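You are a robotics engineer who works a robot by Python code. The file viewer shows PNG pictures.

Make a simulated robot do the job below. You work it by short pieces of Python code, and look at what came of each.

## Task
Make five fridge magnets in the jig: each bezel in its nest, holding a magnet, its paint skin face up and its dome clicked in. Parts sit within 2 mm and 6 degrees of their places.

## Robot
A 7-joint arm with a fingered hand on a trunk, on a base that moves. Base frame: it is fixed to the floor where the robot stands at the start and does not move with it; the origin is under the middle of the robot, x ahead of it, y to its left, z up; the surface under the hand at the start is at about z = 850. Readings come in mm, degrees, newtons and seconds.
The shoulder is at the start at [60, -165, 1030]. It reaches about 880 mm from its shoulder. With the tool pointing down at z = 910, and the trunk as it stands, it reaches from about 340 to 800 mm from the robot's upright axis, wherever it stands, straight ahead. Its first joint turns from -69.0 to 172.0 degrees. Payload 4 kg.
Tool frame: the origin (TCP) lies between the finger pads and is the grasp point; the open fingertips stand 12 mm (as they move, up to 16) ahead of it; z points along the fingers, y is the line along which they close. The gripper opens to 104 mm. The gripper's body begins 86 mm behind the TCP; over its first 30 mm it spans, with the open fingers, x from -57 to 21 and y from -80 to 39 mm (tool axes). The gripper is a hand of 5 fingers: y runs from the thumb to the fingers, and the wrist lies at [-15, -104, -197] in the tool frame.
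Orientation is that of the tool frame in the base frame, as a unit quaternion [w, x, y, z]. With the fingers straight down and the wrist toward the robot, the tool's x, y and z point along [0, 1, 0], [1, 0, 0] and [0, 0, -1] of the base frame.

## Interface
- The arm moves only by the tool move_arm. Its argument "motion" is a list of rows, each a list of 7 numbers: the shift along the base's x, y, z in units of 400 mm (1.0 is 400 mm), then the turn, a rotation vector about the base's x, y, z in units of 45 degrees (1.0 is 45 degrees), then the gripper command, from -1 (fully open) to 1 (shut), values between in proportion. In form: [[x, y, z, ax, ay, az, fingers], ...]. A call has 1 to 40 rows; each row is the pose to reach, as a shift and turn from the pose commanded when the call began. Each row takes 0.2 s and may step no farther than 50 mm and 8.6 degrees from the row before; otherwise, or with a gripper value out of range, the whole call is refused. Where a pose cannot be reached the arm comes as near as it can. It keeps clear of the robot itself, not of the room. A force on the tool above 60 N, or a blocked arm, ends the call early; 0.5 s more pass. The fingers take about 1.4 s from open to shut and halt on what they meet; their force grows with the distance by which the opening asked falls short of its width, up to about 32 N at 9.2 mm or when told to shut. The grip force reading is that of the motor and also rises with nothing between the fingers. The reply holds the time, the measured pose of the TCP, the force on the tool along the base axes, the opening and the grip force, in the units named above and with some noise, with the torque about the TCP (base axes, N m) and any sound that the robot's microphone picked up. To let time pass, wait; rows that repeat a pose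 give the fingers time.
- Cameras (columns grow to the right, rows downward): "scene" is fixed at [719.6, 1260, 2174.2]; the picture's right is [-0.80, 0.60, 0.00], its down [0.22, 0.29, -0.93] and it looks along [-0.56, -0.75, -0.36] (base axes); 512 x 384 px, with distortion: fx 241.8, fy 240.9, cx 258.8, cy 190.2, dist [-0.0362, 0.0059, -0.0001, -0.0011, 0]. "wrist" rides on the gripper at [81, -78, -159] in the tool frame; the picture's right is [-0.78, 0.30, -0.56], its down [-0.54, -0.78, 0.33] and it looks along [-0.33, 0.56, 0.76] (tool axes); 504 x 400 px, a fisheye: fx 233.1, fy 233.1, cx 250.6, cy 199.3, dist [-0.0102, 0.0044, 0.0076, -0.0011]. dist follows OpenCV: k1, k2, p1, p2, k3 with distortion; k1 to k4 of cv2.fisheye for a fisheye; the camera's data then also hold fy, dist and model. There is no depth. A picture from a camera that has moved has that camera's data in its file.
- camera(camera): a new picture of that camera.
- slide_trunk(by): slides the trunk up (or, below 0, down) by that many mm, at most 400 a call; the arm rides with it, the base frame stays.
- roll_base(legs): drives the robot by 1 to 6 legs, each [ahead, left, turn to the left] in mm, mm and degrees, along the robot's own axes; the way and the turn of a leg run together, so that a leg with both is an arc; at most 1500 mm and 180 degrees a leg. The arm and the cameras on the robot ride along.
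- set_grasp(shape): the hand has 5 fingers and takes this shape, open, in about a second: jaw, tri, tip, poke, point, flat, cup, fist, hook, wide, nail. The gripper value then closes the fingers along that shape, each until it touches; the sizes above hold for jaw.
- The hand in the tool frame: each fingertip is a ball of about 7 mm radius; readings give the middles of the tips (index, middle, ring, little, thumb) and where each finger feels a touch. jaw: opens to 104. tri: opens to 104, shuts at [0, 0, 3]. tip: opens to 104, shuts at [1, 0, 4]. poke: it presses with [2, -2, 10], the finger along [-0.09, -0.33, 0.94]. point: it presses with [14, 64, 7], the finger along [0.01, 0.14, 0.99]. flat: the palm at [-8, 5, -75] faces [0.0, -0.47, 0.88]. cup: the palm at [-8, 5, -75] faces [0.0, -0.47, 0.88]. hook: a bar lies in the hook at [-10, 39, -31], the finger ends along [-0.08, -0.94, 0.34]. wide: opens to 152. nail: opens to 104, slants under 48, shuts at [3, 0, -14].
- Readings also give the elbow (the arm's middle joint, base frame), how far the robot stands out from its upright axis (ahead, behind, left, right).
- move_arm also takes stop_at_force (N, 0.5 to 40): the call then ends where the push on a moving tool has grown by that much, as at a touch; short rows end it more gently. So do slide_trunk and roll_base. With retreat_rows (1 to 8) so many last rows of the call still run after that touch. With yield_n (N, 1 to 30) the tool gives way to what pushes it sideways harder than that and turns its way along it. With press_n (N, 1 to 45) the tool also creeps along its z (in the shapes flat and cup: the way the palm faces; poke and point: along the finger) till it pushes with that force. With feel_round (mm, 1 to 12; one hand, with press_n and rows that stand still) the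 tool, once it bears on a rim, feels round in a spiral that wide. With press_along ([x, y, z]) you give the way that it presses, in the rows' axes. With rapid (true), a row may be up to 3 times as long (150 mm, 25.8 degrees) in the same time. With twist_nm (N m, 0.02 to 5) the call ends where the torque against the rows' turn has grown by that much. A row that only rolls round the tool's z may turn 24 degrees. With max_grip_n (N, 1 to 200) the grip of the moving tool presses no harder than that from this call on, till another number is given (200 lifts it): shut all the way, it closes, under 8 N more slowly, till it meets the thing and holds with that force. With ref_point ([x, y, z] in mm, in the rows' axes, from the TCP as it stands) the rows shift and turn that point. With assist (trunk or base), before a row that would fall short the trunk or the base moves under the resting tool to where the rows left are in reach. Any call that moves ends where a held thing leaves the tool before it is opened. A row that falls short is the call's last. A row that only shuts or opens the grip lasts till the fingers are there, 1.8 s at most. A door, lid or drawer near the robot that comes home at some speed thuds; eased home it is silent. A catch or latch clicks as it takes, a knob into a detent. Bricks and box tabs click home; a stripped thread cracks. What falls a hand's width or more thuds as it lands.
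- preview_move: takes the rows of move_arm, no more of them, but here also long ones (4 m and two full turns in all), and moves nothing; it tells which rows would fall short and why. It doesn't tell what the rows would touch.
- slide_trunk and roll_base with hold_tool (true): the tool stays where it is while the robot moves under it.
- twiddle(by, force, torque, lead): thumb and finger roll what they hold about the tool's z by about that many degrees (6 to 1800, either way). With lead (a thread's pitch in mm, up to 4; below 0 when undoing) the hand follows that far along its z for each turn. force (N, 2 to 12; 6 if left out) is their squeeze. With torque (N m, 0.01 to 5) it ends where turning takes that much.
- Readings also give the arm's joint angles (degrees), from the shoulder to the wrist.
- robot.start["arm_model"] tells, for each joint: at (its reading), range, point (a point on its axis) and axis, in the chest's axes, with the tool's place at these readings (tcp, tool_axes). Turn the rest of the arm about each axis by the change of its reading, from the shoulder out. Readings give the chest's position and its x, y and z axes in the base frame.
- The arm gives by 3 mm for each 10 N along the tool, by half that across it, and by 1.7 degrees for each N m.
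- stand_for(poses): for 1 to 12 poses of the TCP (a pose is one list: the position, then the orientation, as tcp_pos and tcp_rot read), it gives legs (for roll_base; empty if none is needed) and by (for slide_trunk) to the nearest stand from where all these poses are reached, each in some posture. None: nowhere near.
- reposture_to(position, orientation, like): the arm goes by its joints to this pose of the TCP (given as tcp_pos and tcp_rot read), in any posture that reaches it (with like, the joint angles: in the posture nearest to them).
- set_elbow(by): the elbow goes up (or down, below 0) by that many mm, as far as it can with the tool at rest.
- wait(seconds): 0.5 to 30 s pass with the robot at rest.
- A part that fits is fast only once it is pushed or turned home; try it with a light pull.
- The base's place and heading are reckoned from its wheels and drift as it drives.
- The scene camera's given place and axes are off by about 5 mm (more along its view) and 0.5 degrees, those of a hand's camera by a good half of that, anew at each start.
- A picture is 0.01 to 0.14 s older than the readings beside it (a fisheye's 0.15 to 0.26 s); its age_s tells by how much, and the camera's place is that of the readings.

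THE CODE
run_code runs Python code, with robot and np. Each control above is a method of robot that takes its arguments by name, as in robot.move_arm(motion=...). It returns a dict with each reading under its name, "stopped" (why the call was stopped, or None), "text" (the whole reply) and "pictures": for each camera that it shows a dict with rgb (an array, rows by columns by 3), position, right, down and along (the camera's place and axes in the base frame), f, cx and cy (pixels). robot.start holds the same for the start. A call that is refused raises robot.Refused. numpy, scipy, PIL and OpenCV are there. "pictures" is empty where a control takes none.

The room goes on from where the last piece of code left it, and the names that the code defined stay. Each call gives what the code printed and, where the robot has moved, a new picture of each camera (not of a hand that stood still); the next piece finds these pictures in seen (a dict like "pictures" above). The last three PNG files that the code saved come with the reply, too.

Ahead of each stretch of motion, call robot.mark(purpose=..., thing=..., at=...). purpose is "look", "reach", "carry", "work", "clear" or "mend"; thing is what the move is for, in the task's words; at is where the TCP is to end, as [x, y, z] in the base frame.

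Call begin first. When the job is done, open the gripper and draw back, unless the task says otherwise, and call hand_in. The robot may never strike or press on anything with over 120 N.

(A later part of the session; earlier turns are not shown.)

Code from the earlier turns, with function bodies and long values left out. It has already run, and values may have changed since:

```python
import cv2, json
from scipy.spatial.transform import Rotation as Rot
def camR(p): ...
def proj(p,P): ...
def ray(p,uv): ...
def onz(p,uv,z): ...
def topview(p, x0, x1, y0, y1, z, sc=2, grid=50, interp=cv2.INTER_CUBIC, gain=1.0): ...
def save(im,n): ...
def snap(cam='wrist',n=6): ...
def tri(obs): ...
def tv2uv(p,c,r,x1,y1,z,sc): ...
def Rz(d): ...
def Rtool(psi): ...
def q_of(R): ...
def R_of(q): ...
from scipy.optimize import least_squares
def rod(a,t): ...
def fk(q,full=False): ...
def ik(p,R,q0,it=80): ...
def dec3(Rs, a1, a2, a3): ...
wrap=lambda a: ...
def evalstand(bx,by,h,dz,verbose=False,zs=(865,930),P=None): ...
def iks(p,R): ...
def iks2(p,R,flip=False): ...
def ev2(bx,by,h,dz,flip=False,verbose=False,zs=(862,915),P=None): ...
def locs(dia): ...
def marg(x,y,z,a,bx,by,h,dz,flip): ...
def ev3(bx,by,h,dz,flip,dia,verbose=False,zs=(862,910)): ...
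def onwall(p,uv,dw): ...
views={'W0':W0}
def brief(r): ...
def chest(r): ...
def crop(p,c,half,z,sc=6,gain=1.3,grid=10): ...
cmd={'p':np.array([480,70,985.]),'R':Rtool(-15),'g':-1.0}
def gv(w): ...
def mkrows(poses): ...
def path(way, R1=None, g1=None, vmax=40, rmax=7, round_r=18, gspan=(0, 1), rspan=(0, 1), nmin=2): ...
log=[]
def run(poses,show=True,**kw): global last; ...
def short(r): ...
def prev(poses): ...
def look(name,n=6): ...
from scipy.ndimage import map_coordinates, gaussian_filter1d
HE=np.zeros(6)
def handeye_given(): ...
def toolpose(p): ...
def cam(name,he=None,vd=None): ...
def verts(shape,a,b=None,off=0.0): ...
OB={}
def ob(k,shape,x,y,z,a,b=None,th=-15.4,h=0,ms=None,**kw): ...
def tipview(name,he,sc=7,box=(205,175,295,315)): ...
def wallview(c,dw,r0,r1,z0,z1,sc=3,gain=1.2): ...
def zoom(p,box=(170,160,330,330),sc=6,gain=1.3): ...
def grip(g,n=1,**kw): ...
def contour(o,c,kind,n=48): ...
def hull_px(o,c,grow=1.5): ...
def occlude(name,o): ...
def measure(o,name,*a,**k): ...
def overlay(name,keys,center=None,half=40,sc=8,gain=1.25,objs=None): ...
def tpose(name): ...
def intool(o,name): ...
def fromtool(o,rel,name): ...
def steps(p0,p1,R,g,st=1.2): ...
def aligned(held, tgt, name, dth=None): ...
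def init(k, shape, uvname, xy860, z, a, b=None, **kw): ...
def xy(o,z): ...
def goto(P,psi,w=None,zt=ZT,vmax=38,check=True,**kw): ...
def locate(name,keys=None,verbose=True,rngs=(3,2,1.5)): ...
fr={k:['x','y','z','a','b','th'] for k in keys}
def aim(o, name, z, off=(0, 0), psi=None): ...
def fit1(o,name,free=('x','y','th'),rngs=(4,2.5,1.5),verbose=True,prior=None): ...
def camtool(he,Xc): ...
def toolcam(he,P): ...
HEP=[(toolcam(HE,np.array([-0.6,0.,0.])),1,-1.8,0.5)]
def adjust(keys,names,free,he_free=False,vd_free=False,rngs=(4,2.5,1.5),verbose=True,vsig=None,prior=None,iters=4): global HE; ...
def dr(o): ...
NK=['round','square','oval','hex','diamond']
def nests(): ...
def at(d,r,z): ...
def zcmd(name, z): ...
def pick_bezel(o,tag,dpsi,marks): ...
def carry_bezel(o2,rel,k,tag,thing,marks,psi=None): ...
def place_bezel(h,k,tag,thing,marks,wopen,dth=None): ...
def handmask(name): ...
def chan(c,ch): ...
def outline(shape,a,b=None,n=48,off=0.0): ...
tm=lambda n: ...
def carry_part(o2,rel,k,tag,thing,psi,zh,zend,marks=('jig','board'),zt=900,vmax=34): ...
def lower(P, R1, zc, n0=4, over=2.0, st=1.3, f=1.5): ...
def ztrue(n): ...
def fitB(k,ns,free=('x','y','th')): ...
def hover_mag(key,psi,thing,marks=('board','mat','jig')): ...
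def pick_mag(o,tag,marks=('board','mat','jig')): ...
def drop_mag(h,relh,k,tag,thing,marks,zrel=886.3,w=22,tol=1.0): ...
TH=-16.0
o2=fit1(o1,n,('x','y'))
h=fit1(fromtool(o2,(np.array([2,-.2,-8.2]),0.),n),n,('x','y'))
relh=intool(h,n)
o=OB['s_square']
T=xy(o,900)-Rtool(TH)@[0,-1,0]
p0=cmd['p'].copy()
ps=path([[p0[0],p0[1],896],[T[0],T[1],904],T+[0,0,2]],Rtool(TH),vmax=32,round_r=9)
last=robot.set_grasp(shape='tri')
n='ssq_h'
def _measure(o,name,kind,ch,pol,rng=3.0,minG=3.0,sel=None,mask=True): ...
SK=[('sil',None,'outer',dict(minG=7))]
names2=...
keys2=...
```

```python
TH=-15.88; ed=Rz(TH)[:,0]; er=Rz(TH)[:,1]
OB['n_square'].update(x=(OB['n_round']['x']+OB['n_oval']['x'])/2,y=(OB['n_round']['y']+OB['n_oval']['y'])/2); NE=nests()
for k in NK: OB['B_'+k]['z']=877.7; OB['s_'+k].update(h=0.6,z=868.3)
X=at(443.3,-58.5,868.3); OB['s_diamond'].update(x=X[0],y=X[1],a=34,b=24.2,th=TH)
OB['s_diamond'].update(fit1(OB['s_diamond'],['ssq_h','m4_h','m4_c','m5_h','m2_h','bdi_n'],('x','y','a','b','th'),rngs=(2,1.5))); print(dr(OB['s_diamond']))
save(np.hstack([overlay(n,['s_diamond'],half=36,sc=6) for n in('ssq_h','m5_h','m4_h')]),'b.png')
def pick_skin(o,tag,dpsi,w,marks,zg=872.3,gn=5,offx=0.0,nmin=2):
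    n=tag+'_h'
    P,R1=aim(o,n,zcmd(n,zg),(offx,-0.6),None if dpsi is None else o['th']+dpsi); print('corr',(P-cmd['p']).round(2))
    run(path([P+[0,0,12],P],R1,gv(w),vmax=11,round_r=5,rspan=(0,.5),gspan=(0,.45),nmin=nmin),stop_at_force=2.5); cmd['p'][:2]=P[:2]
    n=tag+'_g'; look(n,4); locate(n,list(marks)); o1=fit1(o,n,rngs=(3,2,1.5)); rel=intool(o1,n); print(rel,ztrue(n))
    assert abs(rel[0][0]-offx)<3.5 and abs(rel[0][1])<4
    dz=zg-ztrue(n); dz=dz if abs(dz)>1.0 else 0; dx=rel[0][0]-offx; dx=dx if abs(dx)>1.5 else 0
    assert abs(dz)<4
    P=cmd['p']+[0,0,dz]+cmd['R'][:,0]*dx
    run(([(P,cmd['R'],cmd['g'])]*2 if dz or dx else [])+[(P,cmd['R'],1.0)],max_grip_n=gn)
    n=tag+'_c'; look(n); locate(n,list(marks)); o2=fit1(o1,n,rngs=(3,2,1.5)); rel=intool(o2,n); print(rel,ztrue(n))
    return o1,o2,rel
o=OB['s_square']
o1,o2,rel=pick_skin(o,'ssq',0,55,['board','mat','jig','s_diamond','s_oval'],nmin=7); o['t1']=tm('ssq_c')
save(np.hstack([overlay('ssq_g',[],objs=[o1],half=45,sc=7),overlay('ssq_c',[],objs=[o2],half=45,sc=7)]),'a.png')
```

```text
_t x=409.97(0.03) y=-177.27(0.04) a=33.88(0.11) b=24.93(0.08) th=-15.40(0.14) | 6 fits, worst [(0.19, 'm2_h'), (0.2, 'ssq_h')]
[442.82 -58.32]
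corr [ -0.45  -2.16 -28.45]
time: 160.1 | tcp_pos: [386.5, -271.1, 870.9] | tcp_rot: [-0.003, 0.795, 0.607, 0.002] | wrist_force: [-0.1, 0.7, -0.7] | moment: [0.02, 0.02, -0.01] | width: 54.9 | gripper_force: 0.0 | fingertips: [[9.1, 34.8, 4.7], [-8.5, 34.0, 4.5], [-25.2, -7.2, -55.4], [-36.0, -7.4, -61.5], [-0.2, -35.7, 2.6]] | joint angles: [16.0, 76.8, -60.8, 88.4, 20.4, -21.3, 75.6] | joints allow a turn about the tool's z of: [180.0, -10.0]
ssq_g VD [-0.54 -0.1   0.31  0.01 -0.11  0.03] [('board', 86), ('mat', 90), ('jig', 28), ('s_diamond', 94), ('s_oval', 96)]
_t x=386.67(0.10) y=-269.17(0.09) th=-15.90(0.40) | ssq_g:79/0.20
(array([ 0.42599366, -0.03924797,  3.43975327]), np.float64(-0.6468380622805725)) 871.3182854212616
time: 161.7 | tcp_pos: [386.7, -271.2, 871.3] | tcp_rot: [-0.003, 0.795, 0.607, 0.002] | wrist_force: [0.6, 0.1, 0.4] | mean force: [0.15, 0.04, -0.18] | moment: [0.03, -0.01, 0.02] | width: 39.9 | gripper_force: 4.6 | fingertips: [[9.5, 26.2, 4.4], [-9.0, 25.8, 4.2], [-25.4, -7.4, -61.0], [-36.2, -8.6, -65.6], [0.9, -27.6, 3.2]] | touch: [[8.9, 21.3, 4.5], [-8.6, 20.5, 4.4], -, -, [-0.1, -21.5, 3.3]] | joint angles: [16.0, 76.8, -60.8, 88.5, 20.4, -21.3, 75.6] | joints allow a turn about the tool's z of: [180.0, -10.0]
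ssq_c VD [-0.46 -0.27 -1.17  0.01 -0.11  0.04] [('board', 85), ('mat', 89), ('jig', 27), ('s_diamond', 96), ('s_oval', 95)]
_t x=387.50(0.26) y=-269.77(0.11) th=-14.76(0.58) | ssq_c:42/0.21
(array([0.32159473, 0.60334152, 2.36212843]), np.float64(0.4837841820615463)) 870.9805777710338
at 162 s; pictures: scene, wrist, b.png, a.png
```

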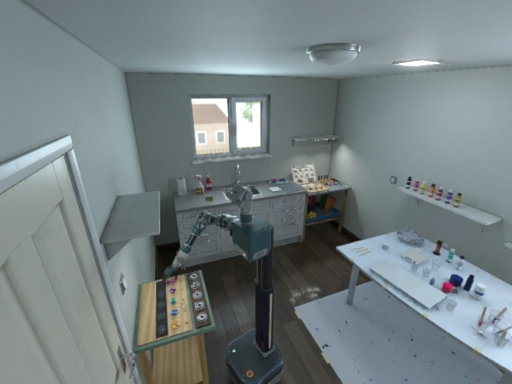

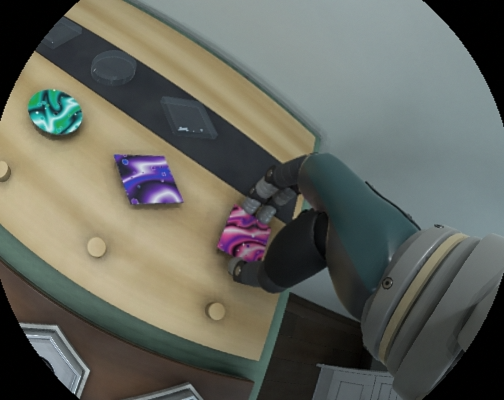

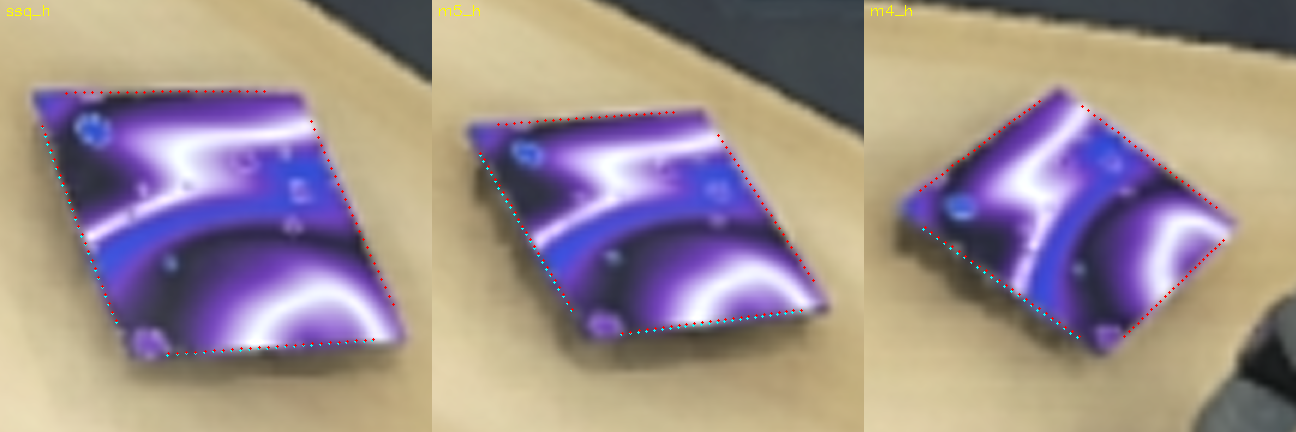

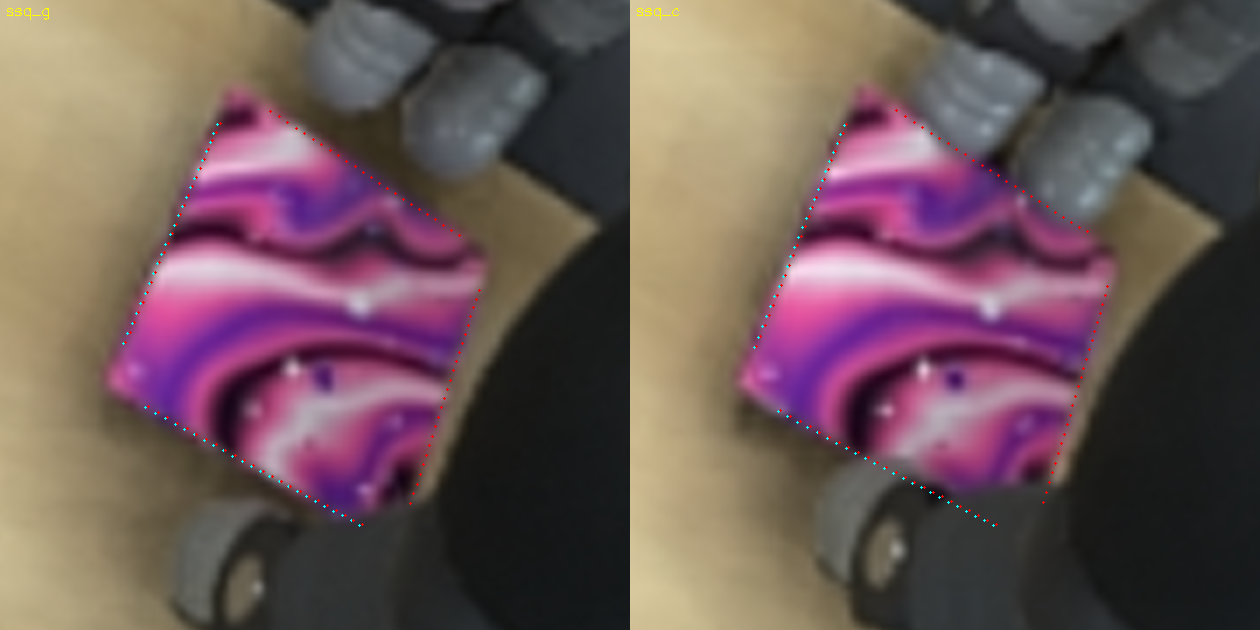

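```python
VS=(1.3,0.06)
from scipy.ndimage import gaussian_filter
def objR(o): return Rz(o['th'])@Rot.from_rotvec([o.get('rx',0),o.get('ry',0),0],degrees=True).as_matrix()
def inside(o,Pl,m):
    P,N=outline(o['shape'],o['a'],o.get('b'),96); return (((Pl[:,None,:]-P[None])*N[None]).sum(2)<-m).all(1)
def samp(name,P3,blur=0.7):
    c=cam(name); key=('bl',blur)
    if key not in views[name]: views[name][key]=np.stack([gaussian_filter(views[name]['rgb'][...,k].astype(np.float32),blur) for k in range(3)],-1)
    uv=proj(c,P3); im=views[name][key]
    return np.stack([map_coordinates(im[...,k],[uv[:,1],uv[:,0]],order=1) for k in range(3)],-1),uv
def texfit(oref,nref,o,name,free=('x','y','th'),prior=None,verbose=True):
    g=np.arange(-40,40,.9); Pl=np.stack(np.meshgrid(g,g),-1).reshape(-1,2); Pl=Pl[inside(oref,Pl,2.0)]; P0=np.c_[Pl,np.zeros(len(Pl))]
    W=lambda o:P0@objR(o).T+[o['x'],o['y'],o['z']]
    T,uv=samp(nref,W(oref)); vis=lambda n,uv:handmask(n)[np.clip(uv[:,1].round().astype(int),0,399),np.clip(uv[:,0].round().astype(int),0,503)]>0
    ok=vis(nref,uv)&vis(name,samp(name,W(o))[1]); P0=P0[ok]; T=T[ok]; o=dict(o); prior=prior or {}
    for blur in(1.6,0.7):
        T=samp(nref,W(oref),blur)[0]
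        def res(x):
            oo=dict(o,**dict(zip(free,x))); I=samp(name,W(oo),blur)[0]; e=[]
            A=np.c_[T,np.ones(len(T)),P0[:,:2]/20]; e=(I-A@np.linalg.lstsq(A,I,rcond=None)[0]).ravel()/8
            return np.r_[np.sign(e)*np.sqrt(np.log1p(e*e))/5,[(oo[f]-v)/sg for f,(v,sg) in prior.items()]]
        sol=least_squares(res,[o.get(f,0.0) for f in free],diff_step=None,x_scale=1.0,max_nfev=25,jac=lambda x:np.array([(res(x+np.eye(len(x))[i]*.05)-res(x-np.eye(len(x))[i]*.05))/.1 for i in range(len(x))]).T)
        o.update(zip(free,sol.x))
    if verbose: print('tex',name,' '.join('%s=%.2f(%.2f)'%(f,o[f],s_) for f,s_ in zip(free,np.sqrt(np.diag(np.linalg.inv(sol.jac.T@sol.jac))))),'n',len(P0),'rms',np.sqrt(np.mean(sol.fun**2)).round(3))
    return o
mk=['board','mat','jig','s_diamond','s_oval']
for n in('ssq_h','ssq_g','ssq_c'): locate(n,mk); print(tpose(n)[0].round(2),views[n]['r']['tcp_pos'])
oref=fit1(dict(o,t1=1e9),['ssq_h','ssq_g'])
o2=texfit(oref,'ssq_g',oref,'ssq_c'); rel=intool(o2,'ssq_c'); print(rel)
o2t=texfit(oref,'ssq_g',o2,'ssq_c',('x','y','z','th','rx','ry')); print(intool(o2t,'ssq_c'))
B=OB['B_square']
n=carry_part(o2,rel,'square','ssq','square paint skin',B['th']-rel[1],899,890,('jig','board','mat','B_round'),zt=903,vmax=34)
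h=texfit(oref,'ssq_g',fromtool(o2,rel,n),n); print(intool(h,n),h['x']-B['x'],h['y']-B['y'],h['th']-B['th'])
ht=texfit(oref,'ssq_g',h,n,('x','y','z','th','rx','ry')); print(intool(ht,n))
save(overlay(n,[],objs=[h,B],half=50,sc=9),'a.png')
```

```text
ssq_h VD [-1.14  0.74 -1.46  0.05 -0.01 -0.05] [('board', 100), ('mat', 108), ('jig', 33), ('s_diamond', 95), ('s_oval', 96)]
[ 387.45 -267.15  899.08] [388.7, -268.8, 899.8]
ssq_g VD [-0.54 -0.1   0.31  0.01 -0.11  0.03] [('board', 86), ('mat', 90), ('jig', 28), ('s_diamond', 95), ('s_oval', 96)]
[ 386.6  -269.62  871.74] [386.5, -271.1, 870.9]
ssq_c VD [-0.46 -0.27 -1.2   0.01 -0.12  0.04] [('board', 85), ('mat', 89), ('jig', 28), ('s_diamond', 96), ('s_oval', 95)]
[ 386.84 -269.94  870.64] [386.7, -271.2, 871.3]
_t x=386.60(0.07) y=-269.21(0.06) th=-15.69(0.27) | ssq_h:95/0.20 ssq_g:78/0.21
tex ssq_c x=387.42(0.05) y=-269.95(0.10) th=-15.79(0.20) n 1601 rms 0.074
(array([0.12266288, 0.5590528 , 2.33823184]), np.float64(-0.5543440698143876))
tex ssq_c x=386.97(0.29) y=-269.25(0.47) z=869.43(0.76) th=-15.55(0.24) rx=1.22(0.86) ry=0.23(0.90) n 1597 rms 0.068
(array([ 0.69303122, -0.05672611,  1.21307614]), np.float64(-0.312812161797579))
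time: 165.5 | tcp_pos: [311.9, 65.8, 897.4] | tcp_rot: [-0.002, 0.793, 0.609, 0.001] | wrist_force: [0.2, -0.3, 0.4] | moment: [0.02, 0.03, 0.02] | width: 39.9 | gripper_force: 4.6 | fingertips: [[9.5, 26.2, 4.4], [-9.0, 25.8, 4.2], [-24.6, -6.6, -63.8], [-37.1, -5.9, -68.8], [0.7, -28.5, 3.2]] | touch: [[9.4, 21.0, 3.8], [-7.3, 20.4, 3.9], -, -, [0.0, -22.8, 3.4]] | joint angles: [12.3, 49.3, -66.0, 124.1, -7.4, -79.6, 88.9] | joints allow a turn about the tool's z of: [90.0, -80.0]
ssq_n VD [-0.42  0.32  0.26  0.01 -0.01 -0.06] [('jig', 79), ('board', 109), ('mat', 89), ('B_round', 48)]
tex ssq_n x=310.94(0.06) y=66.01(0.12) th=-15.93(0.25) n 1623 rms 0.083
(array([ 0.54705267, -0.00351192,  2.3408099 ]), np.float64(-0.9640955581977568)) 0.01308784112433159 2.6870252834316375 -0.49606094698133774
tex ssq_n x=310.60(0.35) y=66.56(0.56) z=896.72(0.93) th=-15.61(0.29) rx=1.75(1.07) ry=0.25(1.09) n 1627 rms 0.078
(array([ 0.99547114, -0.46515273,  1.54608407]), np.float64(-0.6444201741683031))
at 166 s; pictures: scene, wrist, a.png
```

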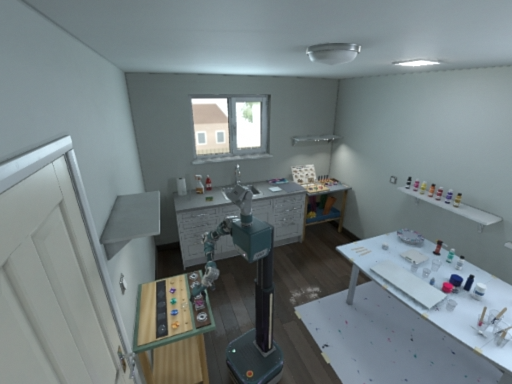

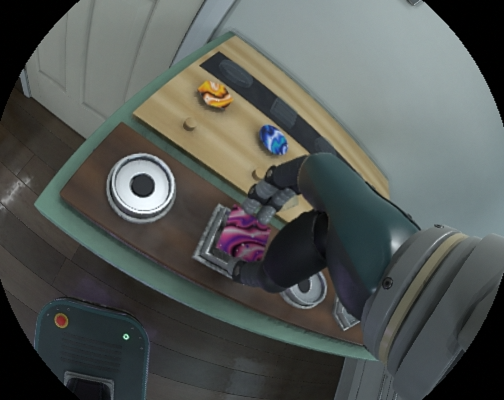

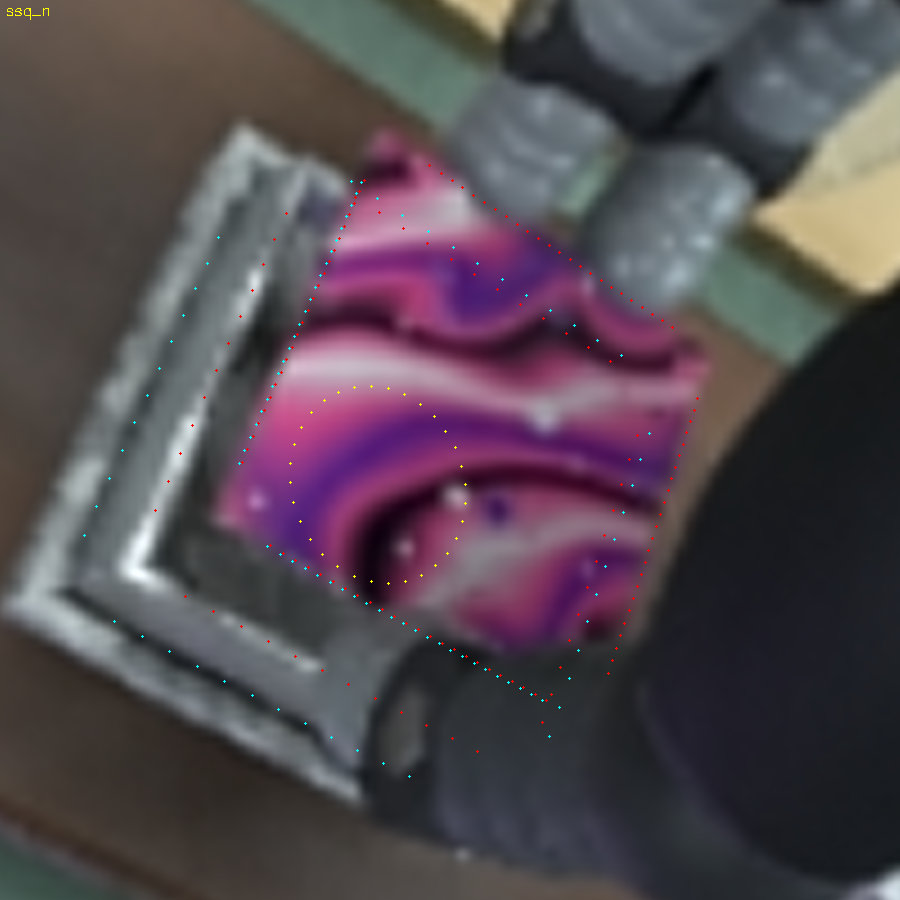

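```python
def wrapsym(d,shape):
    per={'square':90,'hex':60,'oval':180,'diamond':180}.get(shape)
    return 0.0 if per is None else (d+per/2)%per-per/2
def drop_flat(h,fitf,k,tag,thing,marks,zrel,w,tol=0.7,release=True):
    n=tag+'_n'; B=OB['B_'+k]; relh=intool(h,n); P,R1=aligned(h,B,n,wrapsym(B['th']-h['th'],k)); print('corr',(P-cmd['p']).round(2))
    zc=cmd['p'][2]-ztrue(n)+zrel; z0=cmd['p'][2]
    run(path([[P[0],P[1],z0-.4*(z0-zc)],[P[0],P[1],zc]],R1,vmax=3.5,round_r=3,rspan=(0,.7)),stop_at_force=2); cmd['p'][:2]=P[:2]
    for it in range(4):
        n=tag+'_p%d'%it; look(n); occlude(n,fromtool(h,relh,n)); locate(n,list(marks)); h2=fitf(fromtool(h,relh,n),n)
        e=np.array([h2['x']-B['x'],h2['y']-B['y']]); et=wrapsym(h2['th']-B['th'],k); print('err',e.round(2),round(et,2),'tcp z',ztrue(n).round(1),'in hand',intool(h2,n)[0].round(2))
        assert np.hypot(*(intool(h2,n)[0]-relh[0])[:2])<1.8
        dz=max(0,ztrue(n)-zrel-0.5) if not last['stopped'] else -0.7
        if np.hypot(*e)<tol and dz<1.6 and abs(et)<1.3: break
        if it==3: return h2,False
        P=cmd['p']-[e[0]*.9,e[1]*.9,dz]; R1=Rz(-et if abs(et)>.7 else 0)@cmd['R']; run([(P,R1,1.0)]*2,stop_at_force=2); cmd['p'][:2]=P[:2]
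    if not release: return h2,True
    robot.mark(purpose='clear',thing=thing,at=cmd['p'].tolist())
    grip(gv(w)); n=tag+'_o'; look(n); locate(n,list(marks))
    return h2,True
h=texfit(oref,'ssq_g',fromtool(o2,(np.array([.4,0,2.6]),-.8),n),n)
h2,ok=drop_flat(h,lambda o,n:texfit(oref,'ssq_g',o,n),'square','ssq','square paint skin',('jig','board','mat','B_round'),890.3,50)
def seated(oref,nref,k,n,th):
    B=OB['B_'+k]; f=texfit(oref,nref,dict(oref,x=B['x'],y=B['y'],z=872,th=th,held=True),n,('x','y','z','th','rx','ry'))
    print('  off bezel',round(f['x']-B['x'],2),round(f['y']-B['y'],2)); return f
if ok:
    f=seated(oref,'ssq_g','square','ssq_o',h2['th']); save(overlay('ssq_o',[],objs=[f,B],half=50,sc=9),'a.png')
```

```text
tex ssq_n x=311.03(0.06) y=65.88(0.12) th=-15.93(0.25) n 1630 rms 0.083
corr [-0.11 -2.55  0.  ]
time: 166.6 | tcp_pos: [310.6, 62.1, 890.5] | tcp_rot: [-0.003, 0.79, 0.613, 0.002] | wrist_force: [-0.1, -0.3, 0.7] | moment: [0.0, 0.0, 0.01] | width: 40.0 | gripper_force: 5.2 | fingertips: [[9.5, 26.2, 4.4], [-9.0, 25.8, 4.2], [-24.6, -6.6, -63.8], [-37.1, -5.9, -68.8], [0.7, -28.5, 3.2]] | touch: [[9.0, 20.4, 4.0], [-8.8, 20.5, 5.3], -, -, [-0.2, -22.7, 2.7]] | joint angles: [11.9, 49.6, -66.1, 122.9, -7.7, -77.7, 89.0] | joints allow a turn about the tool's z of: [90.0, -80.0]
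ssq_p0 VD [-0.43 -0.65  1.86 -0.06 -0.03 -0.05] [('jig', 84), ('board', 108), ('mat', 92), ('B_round', 48)]
tex ssq_p0 x=310.49(0.06) y=62.77(0.12) th=-15.45(0.25) n 1631 rms 0.081
err [-0.43 -0.56] -0.02 tcp z 890.5 in hand [0.41 0.14 2.6 ]
time: 167.2 | tcp_pos: [310.6, 62.3, 890.6] | tcp_rot: [-0.003, 0.79, 0.613, 0.002] | wrist_force: [0.4, -0.4, 0.3] | moment: [0.0, 0.02, 0.01] | width: 40.0 | gripper_force: 5.5 | fingertips: [[9.5, 26.2, 4.4], [-9.0, 25.8, 4.2], [-24.6, -6.6, -63.8], [-37.1, -5.9, -68.8], [0.7, -28.5, 3.2]] | touch: [[8.0, 21.4, 3.2], [-8.3, 20.0, 3.3], -, -, [-0.1, -23.3, 2.3]] | joint angles: [11.9, 49.6, -66.1, 123.0, -7.7, -77.7, 89.0] | joints allow a turn about the tool's z of: [90.0, -80.0]
ssq_p1 VD [-0.22 -0.1   1.02 -0.04 -0.02 -0.05] [('jig', 79), ('board', 108), ('mat', 94), ('B_round', 48)]
tex ssq_p1 x=310.64(0.06) y=63.55(0.12) th=-15.44(0.24) n 1631 rms 0.083
err [-0.28  0.22] -0.01 tcp z 890.2 in hand [0.42 0.14 2.6 ]
time: 168.8 | tcp_pos: [310.7, 62.2, 890.7] | tcp_rot: [-0.002, 0.79, 0.613, 0.002] | wrist_force: [0.6, -1.0, 0.3] | mean force: [0.05, -0.13, -0.1] | moment: [0.01, -0.01, 0.01] | width: 49.4 | gripper_force: 0.2 | fingertips: [[9.1, 31.8, 4.1], [-7.8, 31.8, 3.5], [-25.0, -8.2, -56.3], [-36.1, -7.8, -61.8], [-0.1, -32.5, 3.2]] | joint angles: [11.9, 49.6, -66.1, 123.0, -7.7, -77.7, 89.0] | joints allow a turn about the tool's z of: [90.0, -80.0]
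ssq_o VD [-0.22 -0.05  0.92 -0.04 -0.03 -0.06] [('jig', 79), ('board', 109), ('mat', 94), ('B_round', 48)]
tex ssq_o x=311.19(0.45) y=62.79(0.70) z=872.17(1.25) th=-15.11(0.36) rx=3.97(1.57) ry=-1.60(1.31) n 1692 rms 0.12
  off bezel 0.27 -0.53
at 169 s; pictures: scene, wrist, a.png
```

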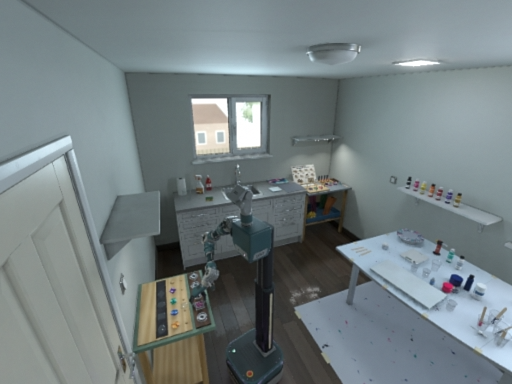

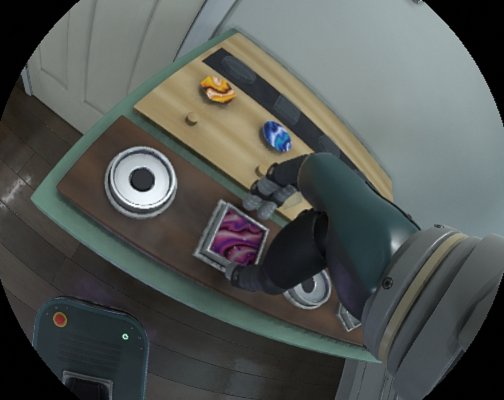

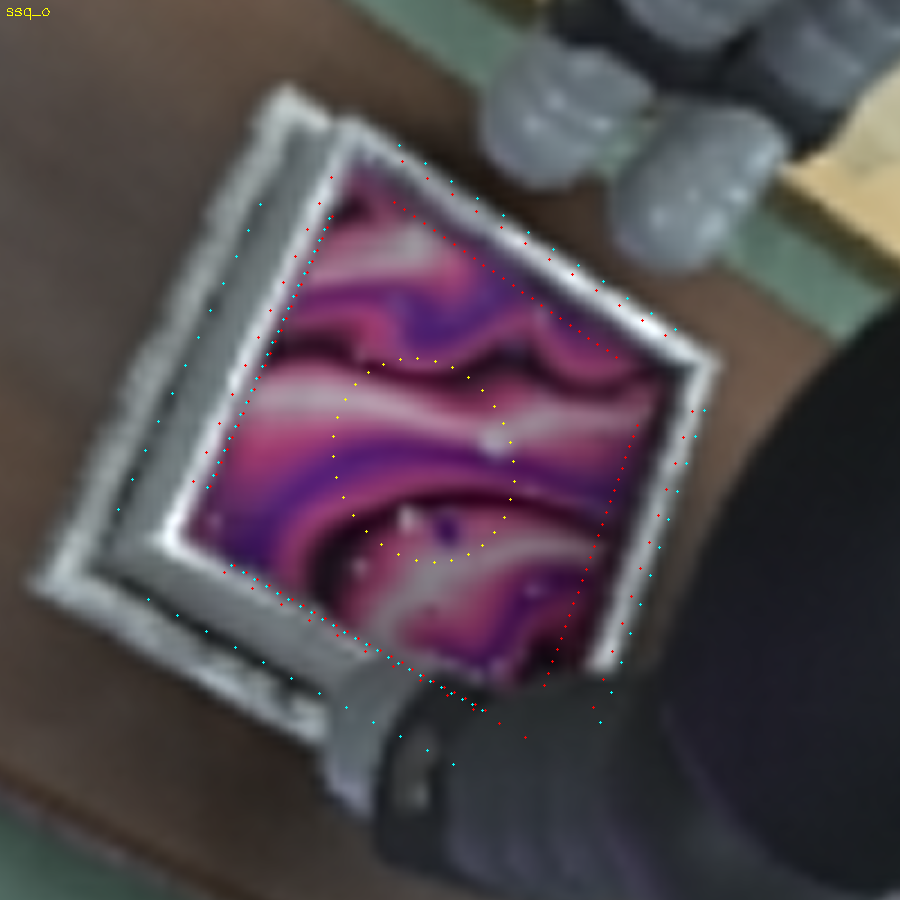

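```python
REF={'square':(oref,'ssq_g')}
def hover_skin(k,tag,thing,dpsi,w,marks):
    o=OB['s_'+k]; psi=(o['th'] if k!='round' else TH)+dpsi; T=xy(o,896)-Rtool(psi)@[0,-.6,0]
    robot.mark(purpose='reach',thing=thing,at=[T[0],T[1],872])
    goto(T,psi,w,zt=905,vmax=36)
    n=tag+'_h'; look(n); locate(n,list(marks)); o1=fit1(o,n,rngs=(3,2,1.5)); print(intool(o1,n))
    moved=np.hypot(o1['x']-o['x'],o1['y']-o['y'])
    save(overlay(n,[],objs=[o1],half=50,sc=6),'h.png')
    M=measure(o1,n,'sil',None,'outer',rng=1.0,minG=7)
    assert moved<1.8 and len(M['idx'])>45,(moved,len(M['idx']))
    return o1
def fetch_skin(k,tag,thing,dpsi,w,marks,nmarks):
    o=hover_skin(k,tag,thing,dpsi,w,marks)
    o1,o2,rel=pick_skin(o,tag,None if k=='round' else dpsi,w,marks,zg=872.0); OB['s_'+k]['t1']=tm(tag+'_c')
    oref=fit1(dict(o,t1=1e9),[tag+'_h',tag+'_g'],rngs=(2,1.5)); REF[k]=(oref,tag+'_g')
    o2=texfit(oref,tag+'_g',oref,tag+'_c'); rel=intool(o2,tag+'_c'); print(rel)
    print(intool(texfit(oref,tag+'_g',o2,tag+'_c',('x','y','z','th','rx','ry')),tag+'_c'))
    tc=last.get('touch'); print('touch',tc)
    save(np.hstack([overlay(tag+'_g',[],objs=[oref],half=45,sc=6),overlay(tag+'_c',[],objs=[o2],half=45,sc=6)]),'c.png')
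    ft=np.array(last['fingertips']); gap=(ft[0,1]+ft[1,1])/2-ft[4,1]; half=o['a']*o['b']/np.hypot(o['a'],o['b']) if k=='diamond' else (o['b'] or o['a'])
    assert abs(gap-2*half-10.5)<4 and last['gripper_force']>3,gap
    B=OB['B_'+k]; psi=TH+dpsi if k=='round' else TH+dpsi+wrapsym(B['th']-rel[1]-TH-dpsi,k)
    n=carry_part(o2,rel,k,tag,thing,psi,899,890,nmarks,zt=903,vmax=34)
    h=texfit(oref,tag+'_g',fromtool(o2,rel,n),n); print(intool(h,n),h['x']-B['x'],h['y']-B['y'],h['th']-B['th'])
    print(intool(texfit(oref,tag+'_g',h,n,('x','y','z','th','rx','ry')),n))
    save(overlay(n,[],objs=[h,B],half=50,sc=7),'a.png')
    return h
h=fetch_skin('round','sro','round paint skin',-4,60,['board','mat','jig','s_hex','B_round'],('jig','board','mat','s_hex'))
```

```text
time: 170.8 | tcp_pos: [467.7, 22.0, 894.7] | tcp_rot: [-0.002, 0.816, 0.577, -0.002] | wrist_force: [0.0, 0.9, 0.6] | moment: [-0.01, 0.01, -0.01] | width: 58.7 | gripper_force: 0.1 | fingertips: [[8.6, 35.8, 3.7], [-8.4, 36.9, 3.9], [-23.8, -7.1, -55.1], [-36.1, -7.8, -61.8], [-0.8, -37.7, 3.5]] | joint angles: [27.6, 43.6, -59.8, 101.4, 9.3, -70.0, 78.6] | joints allow a turn about the tool's z of: [80.0, -60.0]
sro_h VD [ 0.96  0.94  0.91  0.02 -0.1   0.06] [('board', 102), ('mat', 65), ('jig', 49), ('s_hex', 94), ('B_round', 19)]
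_t x=466.26(0.11) y=19.95(0.09) | sro_h:74/0.20
(array([-2.48071398, -0.20914099, 25.59645827]), np.float64(3.4216795655641654))
corr [ -0.55  -2.34 -23.15]
time: 172.4 | tcp_pos: [466.2, 17.6, 871.0] | tcp_rot: [-0.001, 0.816, 0.577, -0.001] | wrist_force: [-0.5, 0.4, -0.1] | moment: [0.0, 0.0, -0.02] | width: 58.7 | gripper_force: 0.1 | fingertips: [[8.6, 35.8, 3.7], [-8.4, 36.9, 3.9], [-23.8, -7.1, -55.1], [-36.1, -7.8, -61.8], [-0.8, -37.7, 3.5]] | joint angles: [26.2, 42.5, -60.1, 97.9, 7.4, -66.9, 79.2] | joints allow a turn about the tool's z of: [130.0, -60.0]
sro_g VD [ 0.38 -1.13 -1.22  0.02 -0.09  0.05] [('board', 102), ('mat', 59), ('jig', 43), ('s_hex', 95), ('B_round', 9)]
_t x=466.26(0.10) y=20.13(0.09) | sro_g:65/0.18
(array([ 0.83423549, -1.21210076,  1.57477172]), np.float64(3.44235270466001)) 870.4336649529507
time: 174.2 | tcp_pos: [466.3, 18.7, 874.0] | tcp_rot: [-0.001, 0.816, 0.577, -0.001] | wrist_force: [0.1, 1.0, 1.2] | mean force: [-0.08, 0.32, 0.06] | moment: [-0.01, 0.02, 0.01] | width: 42.5 | gripper_force: 4.8 | fingertips: [[7.8, 28.3, 4.2], [-7.9, 27.3, 4.6], [-24.5, -7.5, -58.3], [-36.1, -7.8, -66.0], [-0.1, -30.4, 3.1]] | touch: [[6.6, 23.5, 3.8], [-6.6, 22.2, 3.8], -, -, [-0.1, -25.6, 4.3]] | joint angles: [26.3, 42.6, -60.0, 98.1, 7.5, -67.0, 79.1] | joints allow a turn about the tool's z of: [130.0, -60.0]
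sro_c VD [-0.38 -0.72 -1.41  0.01 -0.09  0.03] [('board', 103), ('mat', 60), ('jig', 41), ('s_hex', 95), ('B_round', 10)]
_t x=466.91(0.14) y=19.81(0.10) | sro_c:47/0.20
(array([ 1.08535421, -0.48586558,  2.67508584]), np.float64(3.415234144181575)) 872.4845597955564
_t x=466.27(0.07) y=20.03(0.06) | sro_h:75/0.18 sro_g:66/0.18
tex sro_c x=466.80(0.11) y=19.75(0.07) th=-15.78(0.30) n 1678 rms 0.058
(array([ 0.98374352, -0.56657062,  2.67495712]), np.float64(3.6341133732602877))
tex sro_c x=467.24(0.48) y=18.98(0.85) z=867.05(1.38) th=-16.24(0.50) rx=-1.01(0.93) ry=0.63(1.01) n 1688 rms 0.055
(array([0.40818725, 0.11046349, 3.92402099]), np.float64(3.1791102209314417))
touch [[6.6, 23.5, 3.8], [-6.6, 22.2, 3.8], None, None, [-0.1, -25.6, 4.3]]
time: 175.3 | tcp_pos: [466.4, 19.9, 886.0] | tcp_rot: [-0.002, 0.816, 0.577, -0.002] | wrist_force: [0.4, 0.5, -0.2] | moment: [-0.02, -0.01, -0.02] | width: 22.0 | gripper_force: 0.0 | fingertips: [[8.7, 18.4, 4.4], [-8.4, 17.9, 4.0], [-24.4, -7.4, -55.9], [-36.6, -9.0, -62.0], [0.0, -19.9, 3.8]] | joint angles: [27.3, 43.4, -60.3, 100.2, 8.7, -68.8, 79.1] | joints allow a turn about the tool's z of: [80.0, -60.0] | stopped in row 3: the held thing left the tool; the commanded pose is now the measured one
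sro_n VD [-0.23  0.11 -1.35  0.02 -0.14  0.06] [('jig', 50), ('board', 101), ('mat', 60), ('s_hex', 94)]
tex sro_n x=473.96(0.27) y=20.89(0.20) th=-12.41(0.96) n 1064 rms 0.209
(array([2.78556128, 7.06086213, 2.65816757]), np.float64(7.008941273042975)) 136.19655492520593 -139.38186539920645 -32.112409334534284
tex sro_n x=485.86(1.63) y=-0.85(2.77) z=847.58(4.94) th=-39.49(2.21) rx=-30.53(2.24) ry=54.64(2.03) n 1048 rms 0.133
(array([-13.88747947,  25.6186335 ,  37.03979618]), np.float64(-20.072566735918418))
at 176 s; pictures: scene, wrist, h.png, c.png, a.png
```

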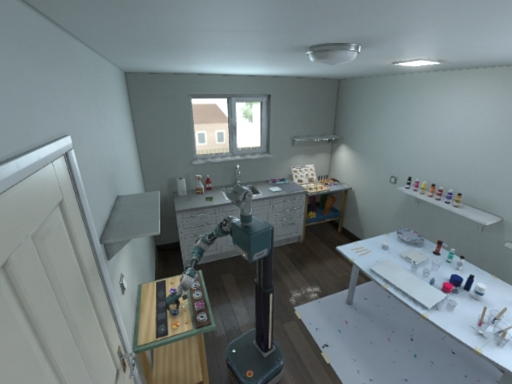

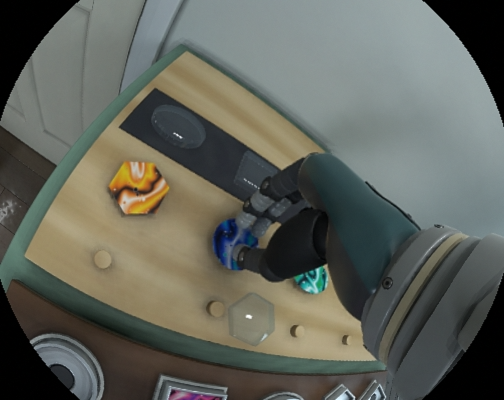

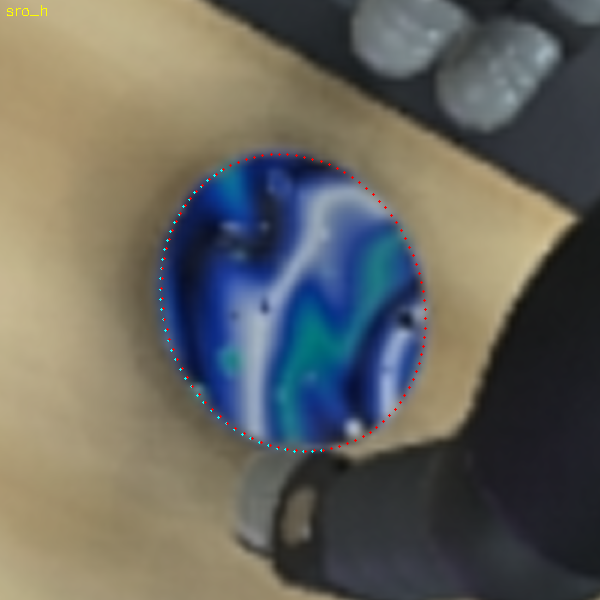

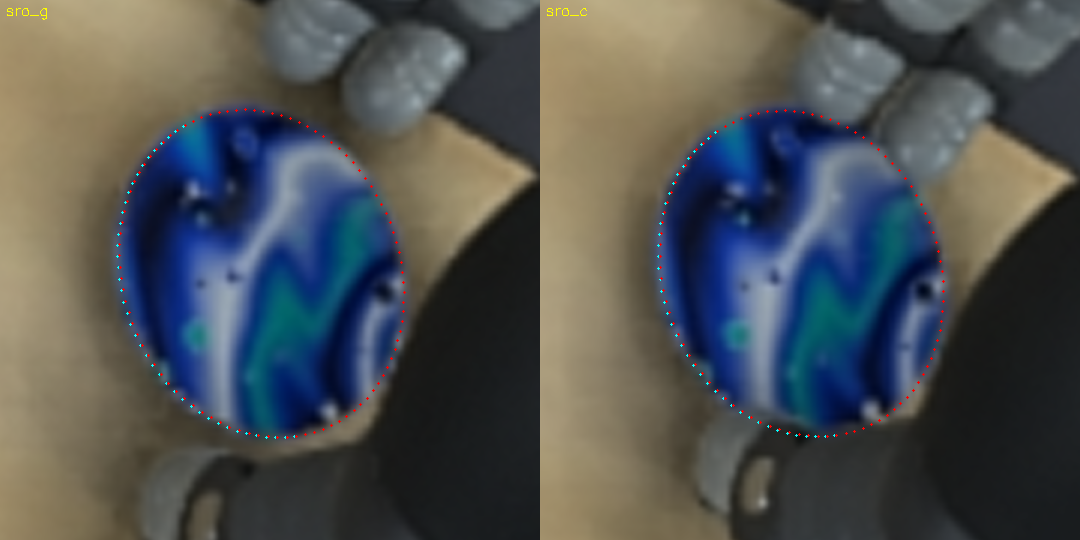

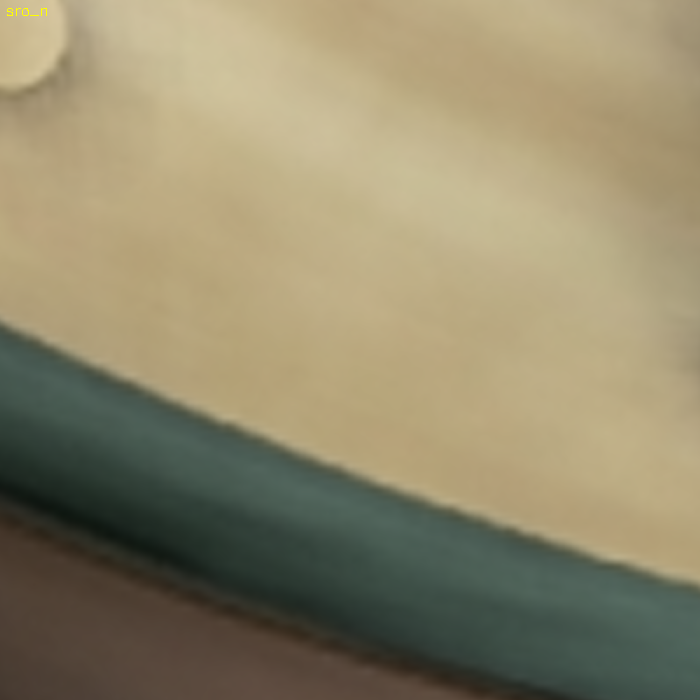

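```python
n='sro_n'; views[n].pop('occ',None); locate(n,['board','mat','jig','s_hex','B_round'])
oref=REF['round'][0]
f=texfit(oref,'sro_g',oref,n); f6=texfit(oref,'sro_g',f,n,('x','y','z','th','rx','ry')); print(intool(f,n),dr(f))
save(overlay(n,[],objs=[f],half=55,sc=8),'a.png')
print(log[-1])
```

```text
sro_n VD [-0.22  0.13 -1.3   0.02 -0.13  0.06] [('board', 101), ('mat', 60), ('jig', 50), ('s_hex', 94), ('B_round', 15)]
tex sro_n x=462.71(0.16) y=21.62(0.14) th=-16.21(0.63) n 1200 rms 0.14
tex sro_n x=463.90(1.13) y=19.18(2.06) z=863.44(3.73) th=-16.73(1.00) rx=-0.85(2.51) ry=-1.66(2.40) n 1140 rms 0.131
(array([-0.31944324, -3.72142713, 16.49379735]), np.float64(3.205960181728763)) [439.13 147.41]
time: 175.3
tcp_pos: [466.4, 19.9, 886.0]
tcp_rot: [-0.002, 0.816, 0.577, -0.002]
wrist_force: [0.4, 0.5, -0.2]
moment: [-0.02, -0.01, -0.02]
width: 22.0
gripper_force: 0.0
shape: tri
fingertips: [[8.7, 18.4, 4.4], [-8.4, 17.9, 4.0], [-24.4, -7.4, -55.9], [-36.6, -9.0, -62.0], [0.0, -19.9, 3.8]]
joint angles: [27.3, 43.4, -60.3, 100.2, 8.7, -68.8, 79.1]
elbow: [148.8, -182.4, 1155.9]
joints allow a turn about the tool's z of: [80.0, -60.0]
trunk travel left (down, up): [-878.0, 32.0]
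robot x, y, heading: [-37.6, 205.0, 0.2]
stands out: [561.0, 240.0, 240.0, 468.0]
chest position: [-37.7, 198.1, 1382.8]
chest axes: [[1.0, 0.0003, -0.0022], [-0.0003, 1.0, 0.0029], [0.0022, -0.0029, 1.0]]
stopped in row 3: the held thing left the tool; the commanded pose is now the measured one
at 176 s; pictures: a.png
```

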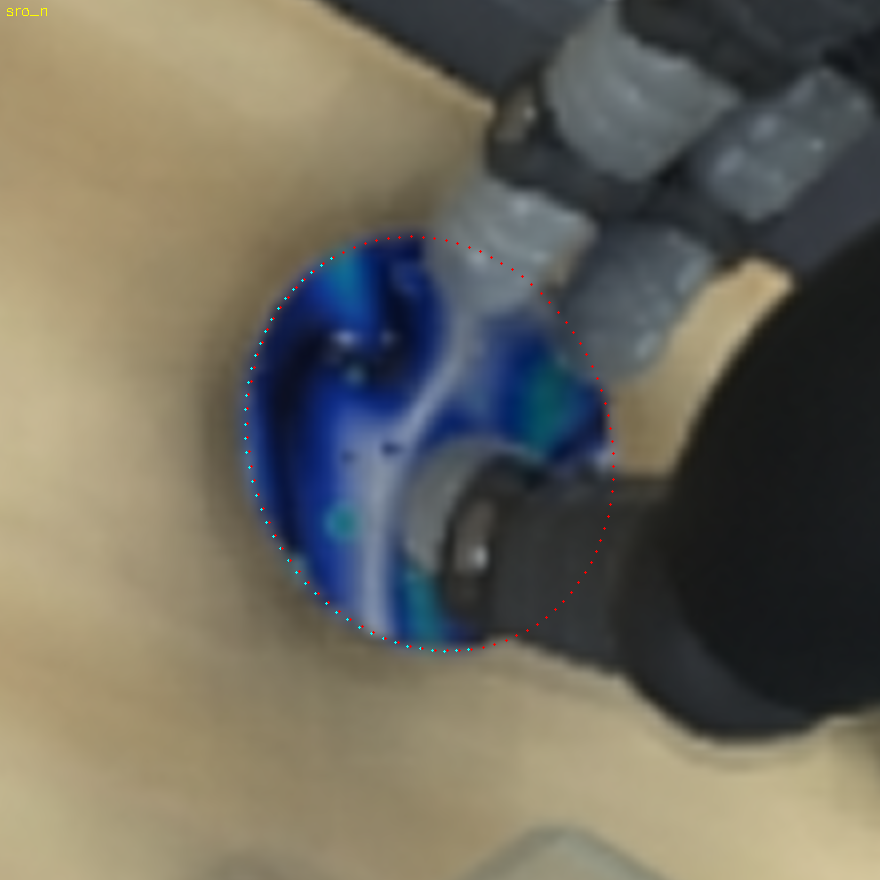

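```python
mk=['board','mat','jig','s_hex']
robot.mark(purpose='mend',thing='round paint skin',at=[f['x'],f['y'],871])
P,R1=aim(f,'sro_n',871.6,(0,-0.8)); print(P-cmd['p'])
top=np.array([P[0],P[1],cmd['p'][2]])
ps=[(cmd['p']+(top-cmd['p'])*t,R1,gv(61)) for t in(.3,.7,1.0)]+[(top+(P-top)*t,R1,gv(61)) for t in(.1,.35,.65,.9,1.0)]
run(ps,stop_at_force=2.5); cmd['p'][:2]=P[:2]
n='sro2_g'; look(n); locate(n,mk); o1=fit1(dict(f,t1=1e9,held=False),n,rngs=(3,2,1.5)); print(intool(o1,n),tpose(n)[0],ztrue(n))
f6=texfit(oref,'sro_g',o1,n,('x','y','z','th','rx','ry'))
save(overlay(n,[],objs=[o1],half=50,sc=8),'a.png')
```

```text
[ -2.89136617   0.74094711 -14.4       ]
time: 178.8 | tcp_pos: [463.6, 19.8, 871.6] | tcp_rot: [-0.001, 0.816, 0.577, -0.001] | wrist_force: [0.1, 0.1, -0.2] | moment: [0.01, 0.0, 0.0] | width: 60.8 | gripper_force: 0.1 | fingertips: [[9.0, 37.9, 4.5], [-7.7, 36.8, 2.5], [-24.6, -6.9, -55.0], [-36.6, -9.0, -62.0], [-0.2, -38.8, 3.2]] | joint angles: [26.1, 42.6, -60.5, 98.4, 7.1, -67.2, 79.8] | joints allow a turn about the tool's z of: [90.0, -60.0]
sro2_g VD [-0.65  0.5  -0.68  0.02 -0.1   0.04] [('board', 103), ('mat', 60), ('jig', 44), ('s_hex', 94)]
_t x=462.50(0.10) y=21.86(0.09) | sro2_g:68/0.21
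(array([ 0.37162071, -1.0580944 ,  1.90563333]), np.float64(3.207130037746637)) [463.3750544   21.14987136 870.20075767] 870.9003788338396
tex sro2_g x=462.54(0.37) y=21.91(0.67) z=868.33(1.07) th=-16.79(0.42) rx=0.15(0.75) ry=0.01(0.83) n 1851 rms 0.03
at 179 s; pictures: scene, wrist, a.png
```

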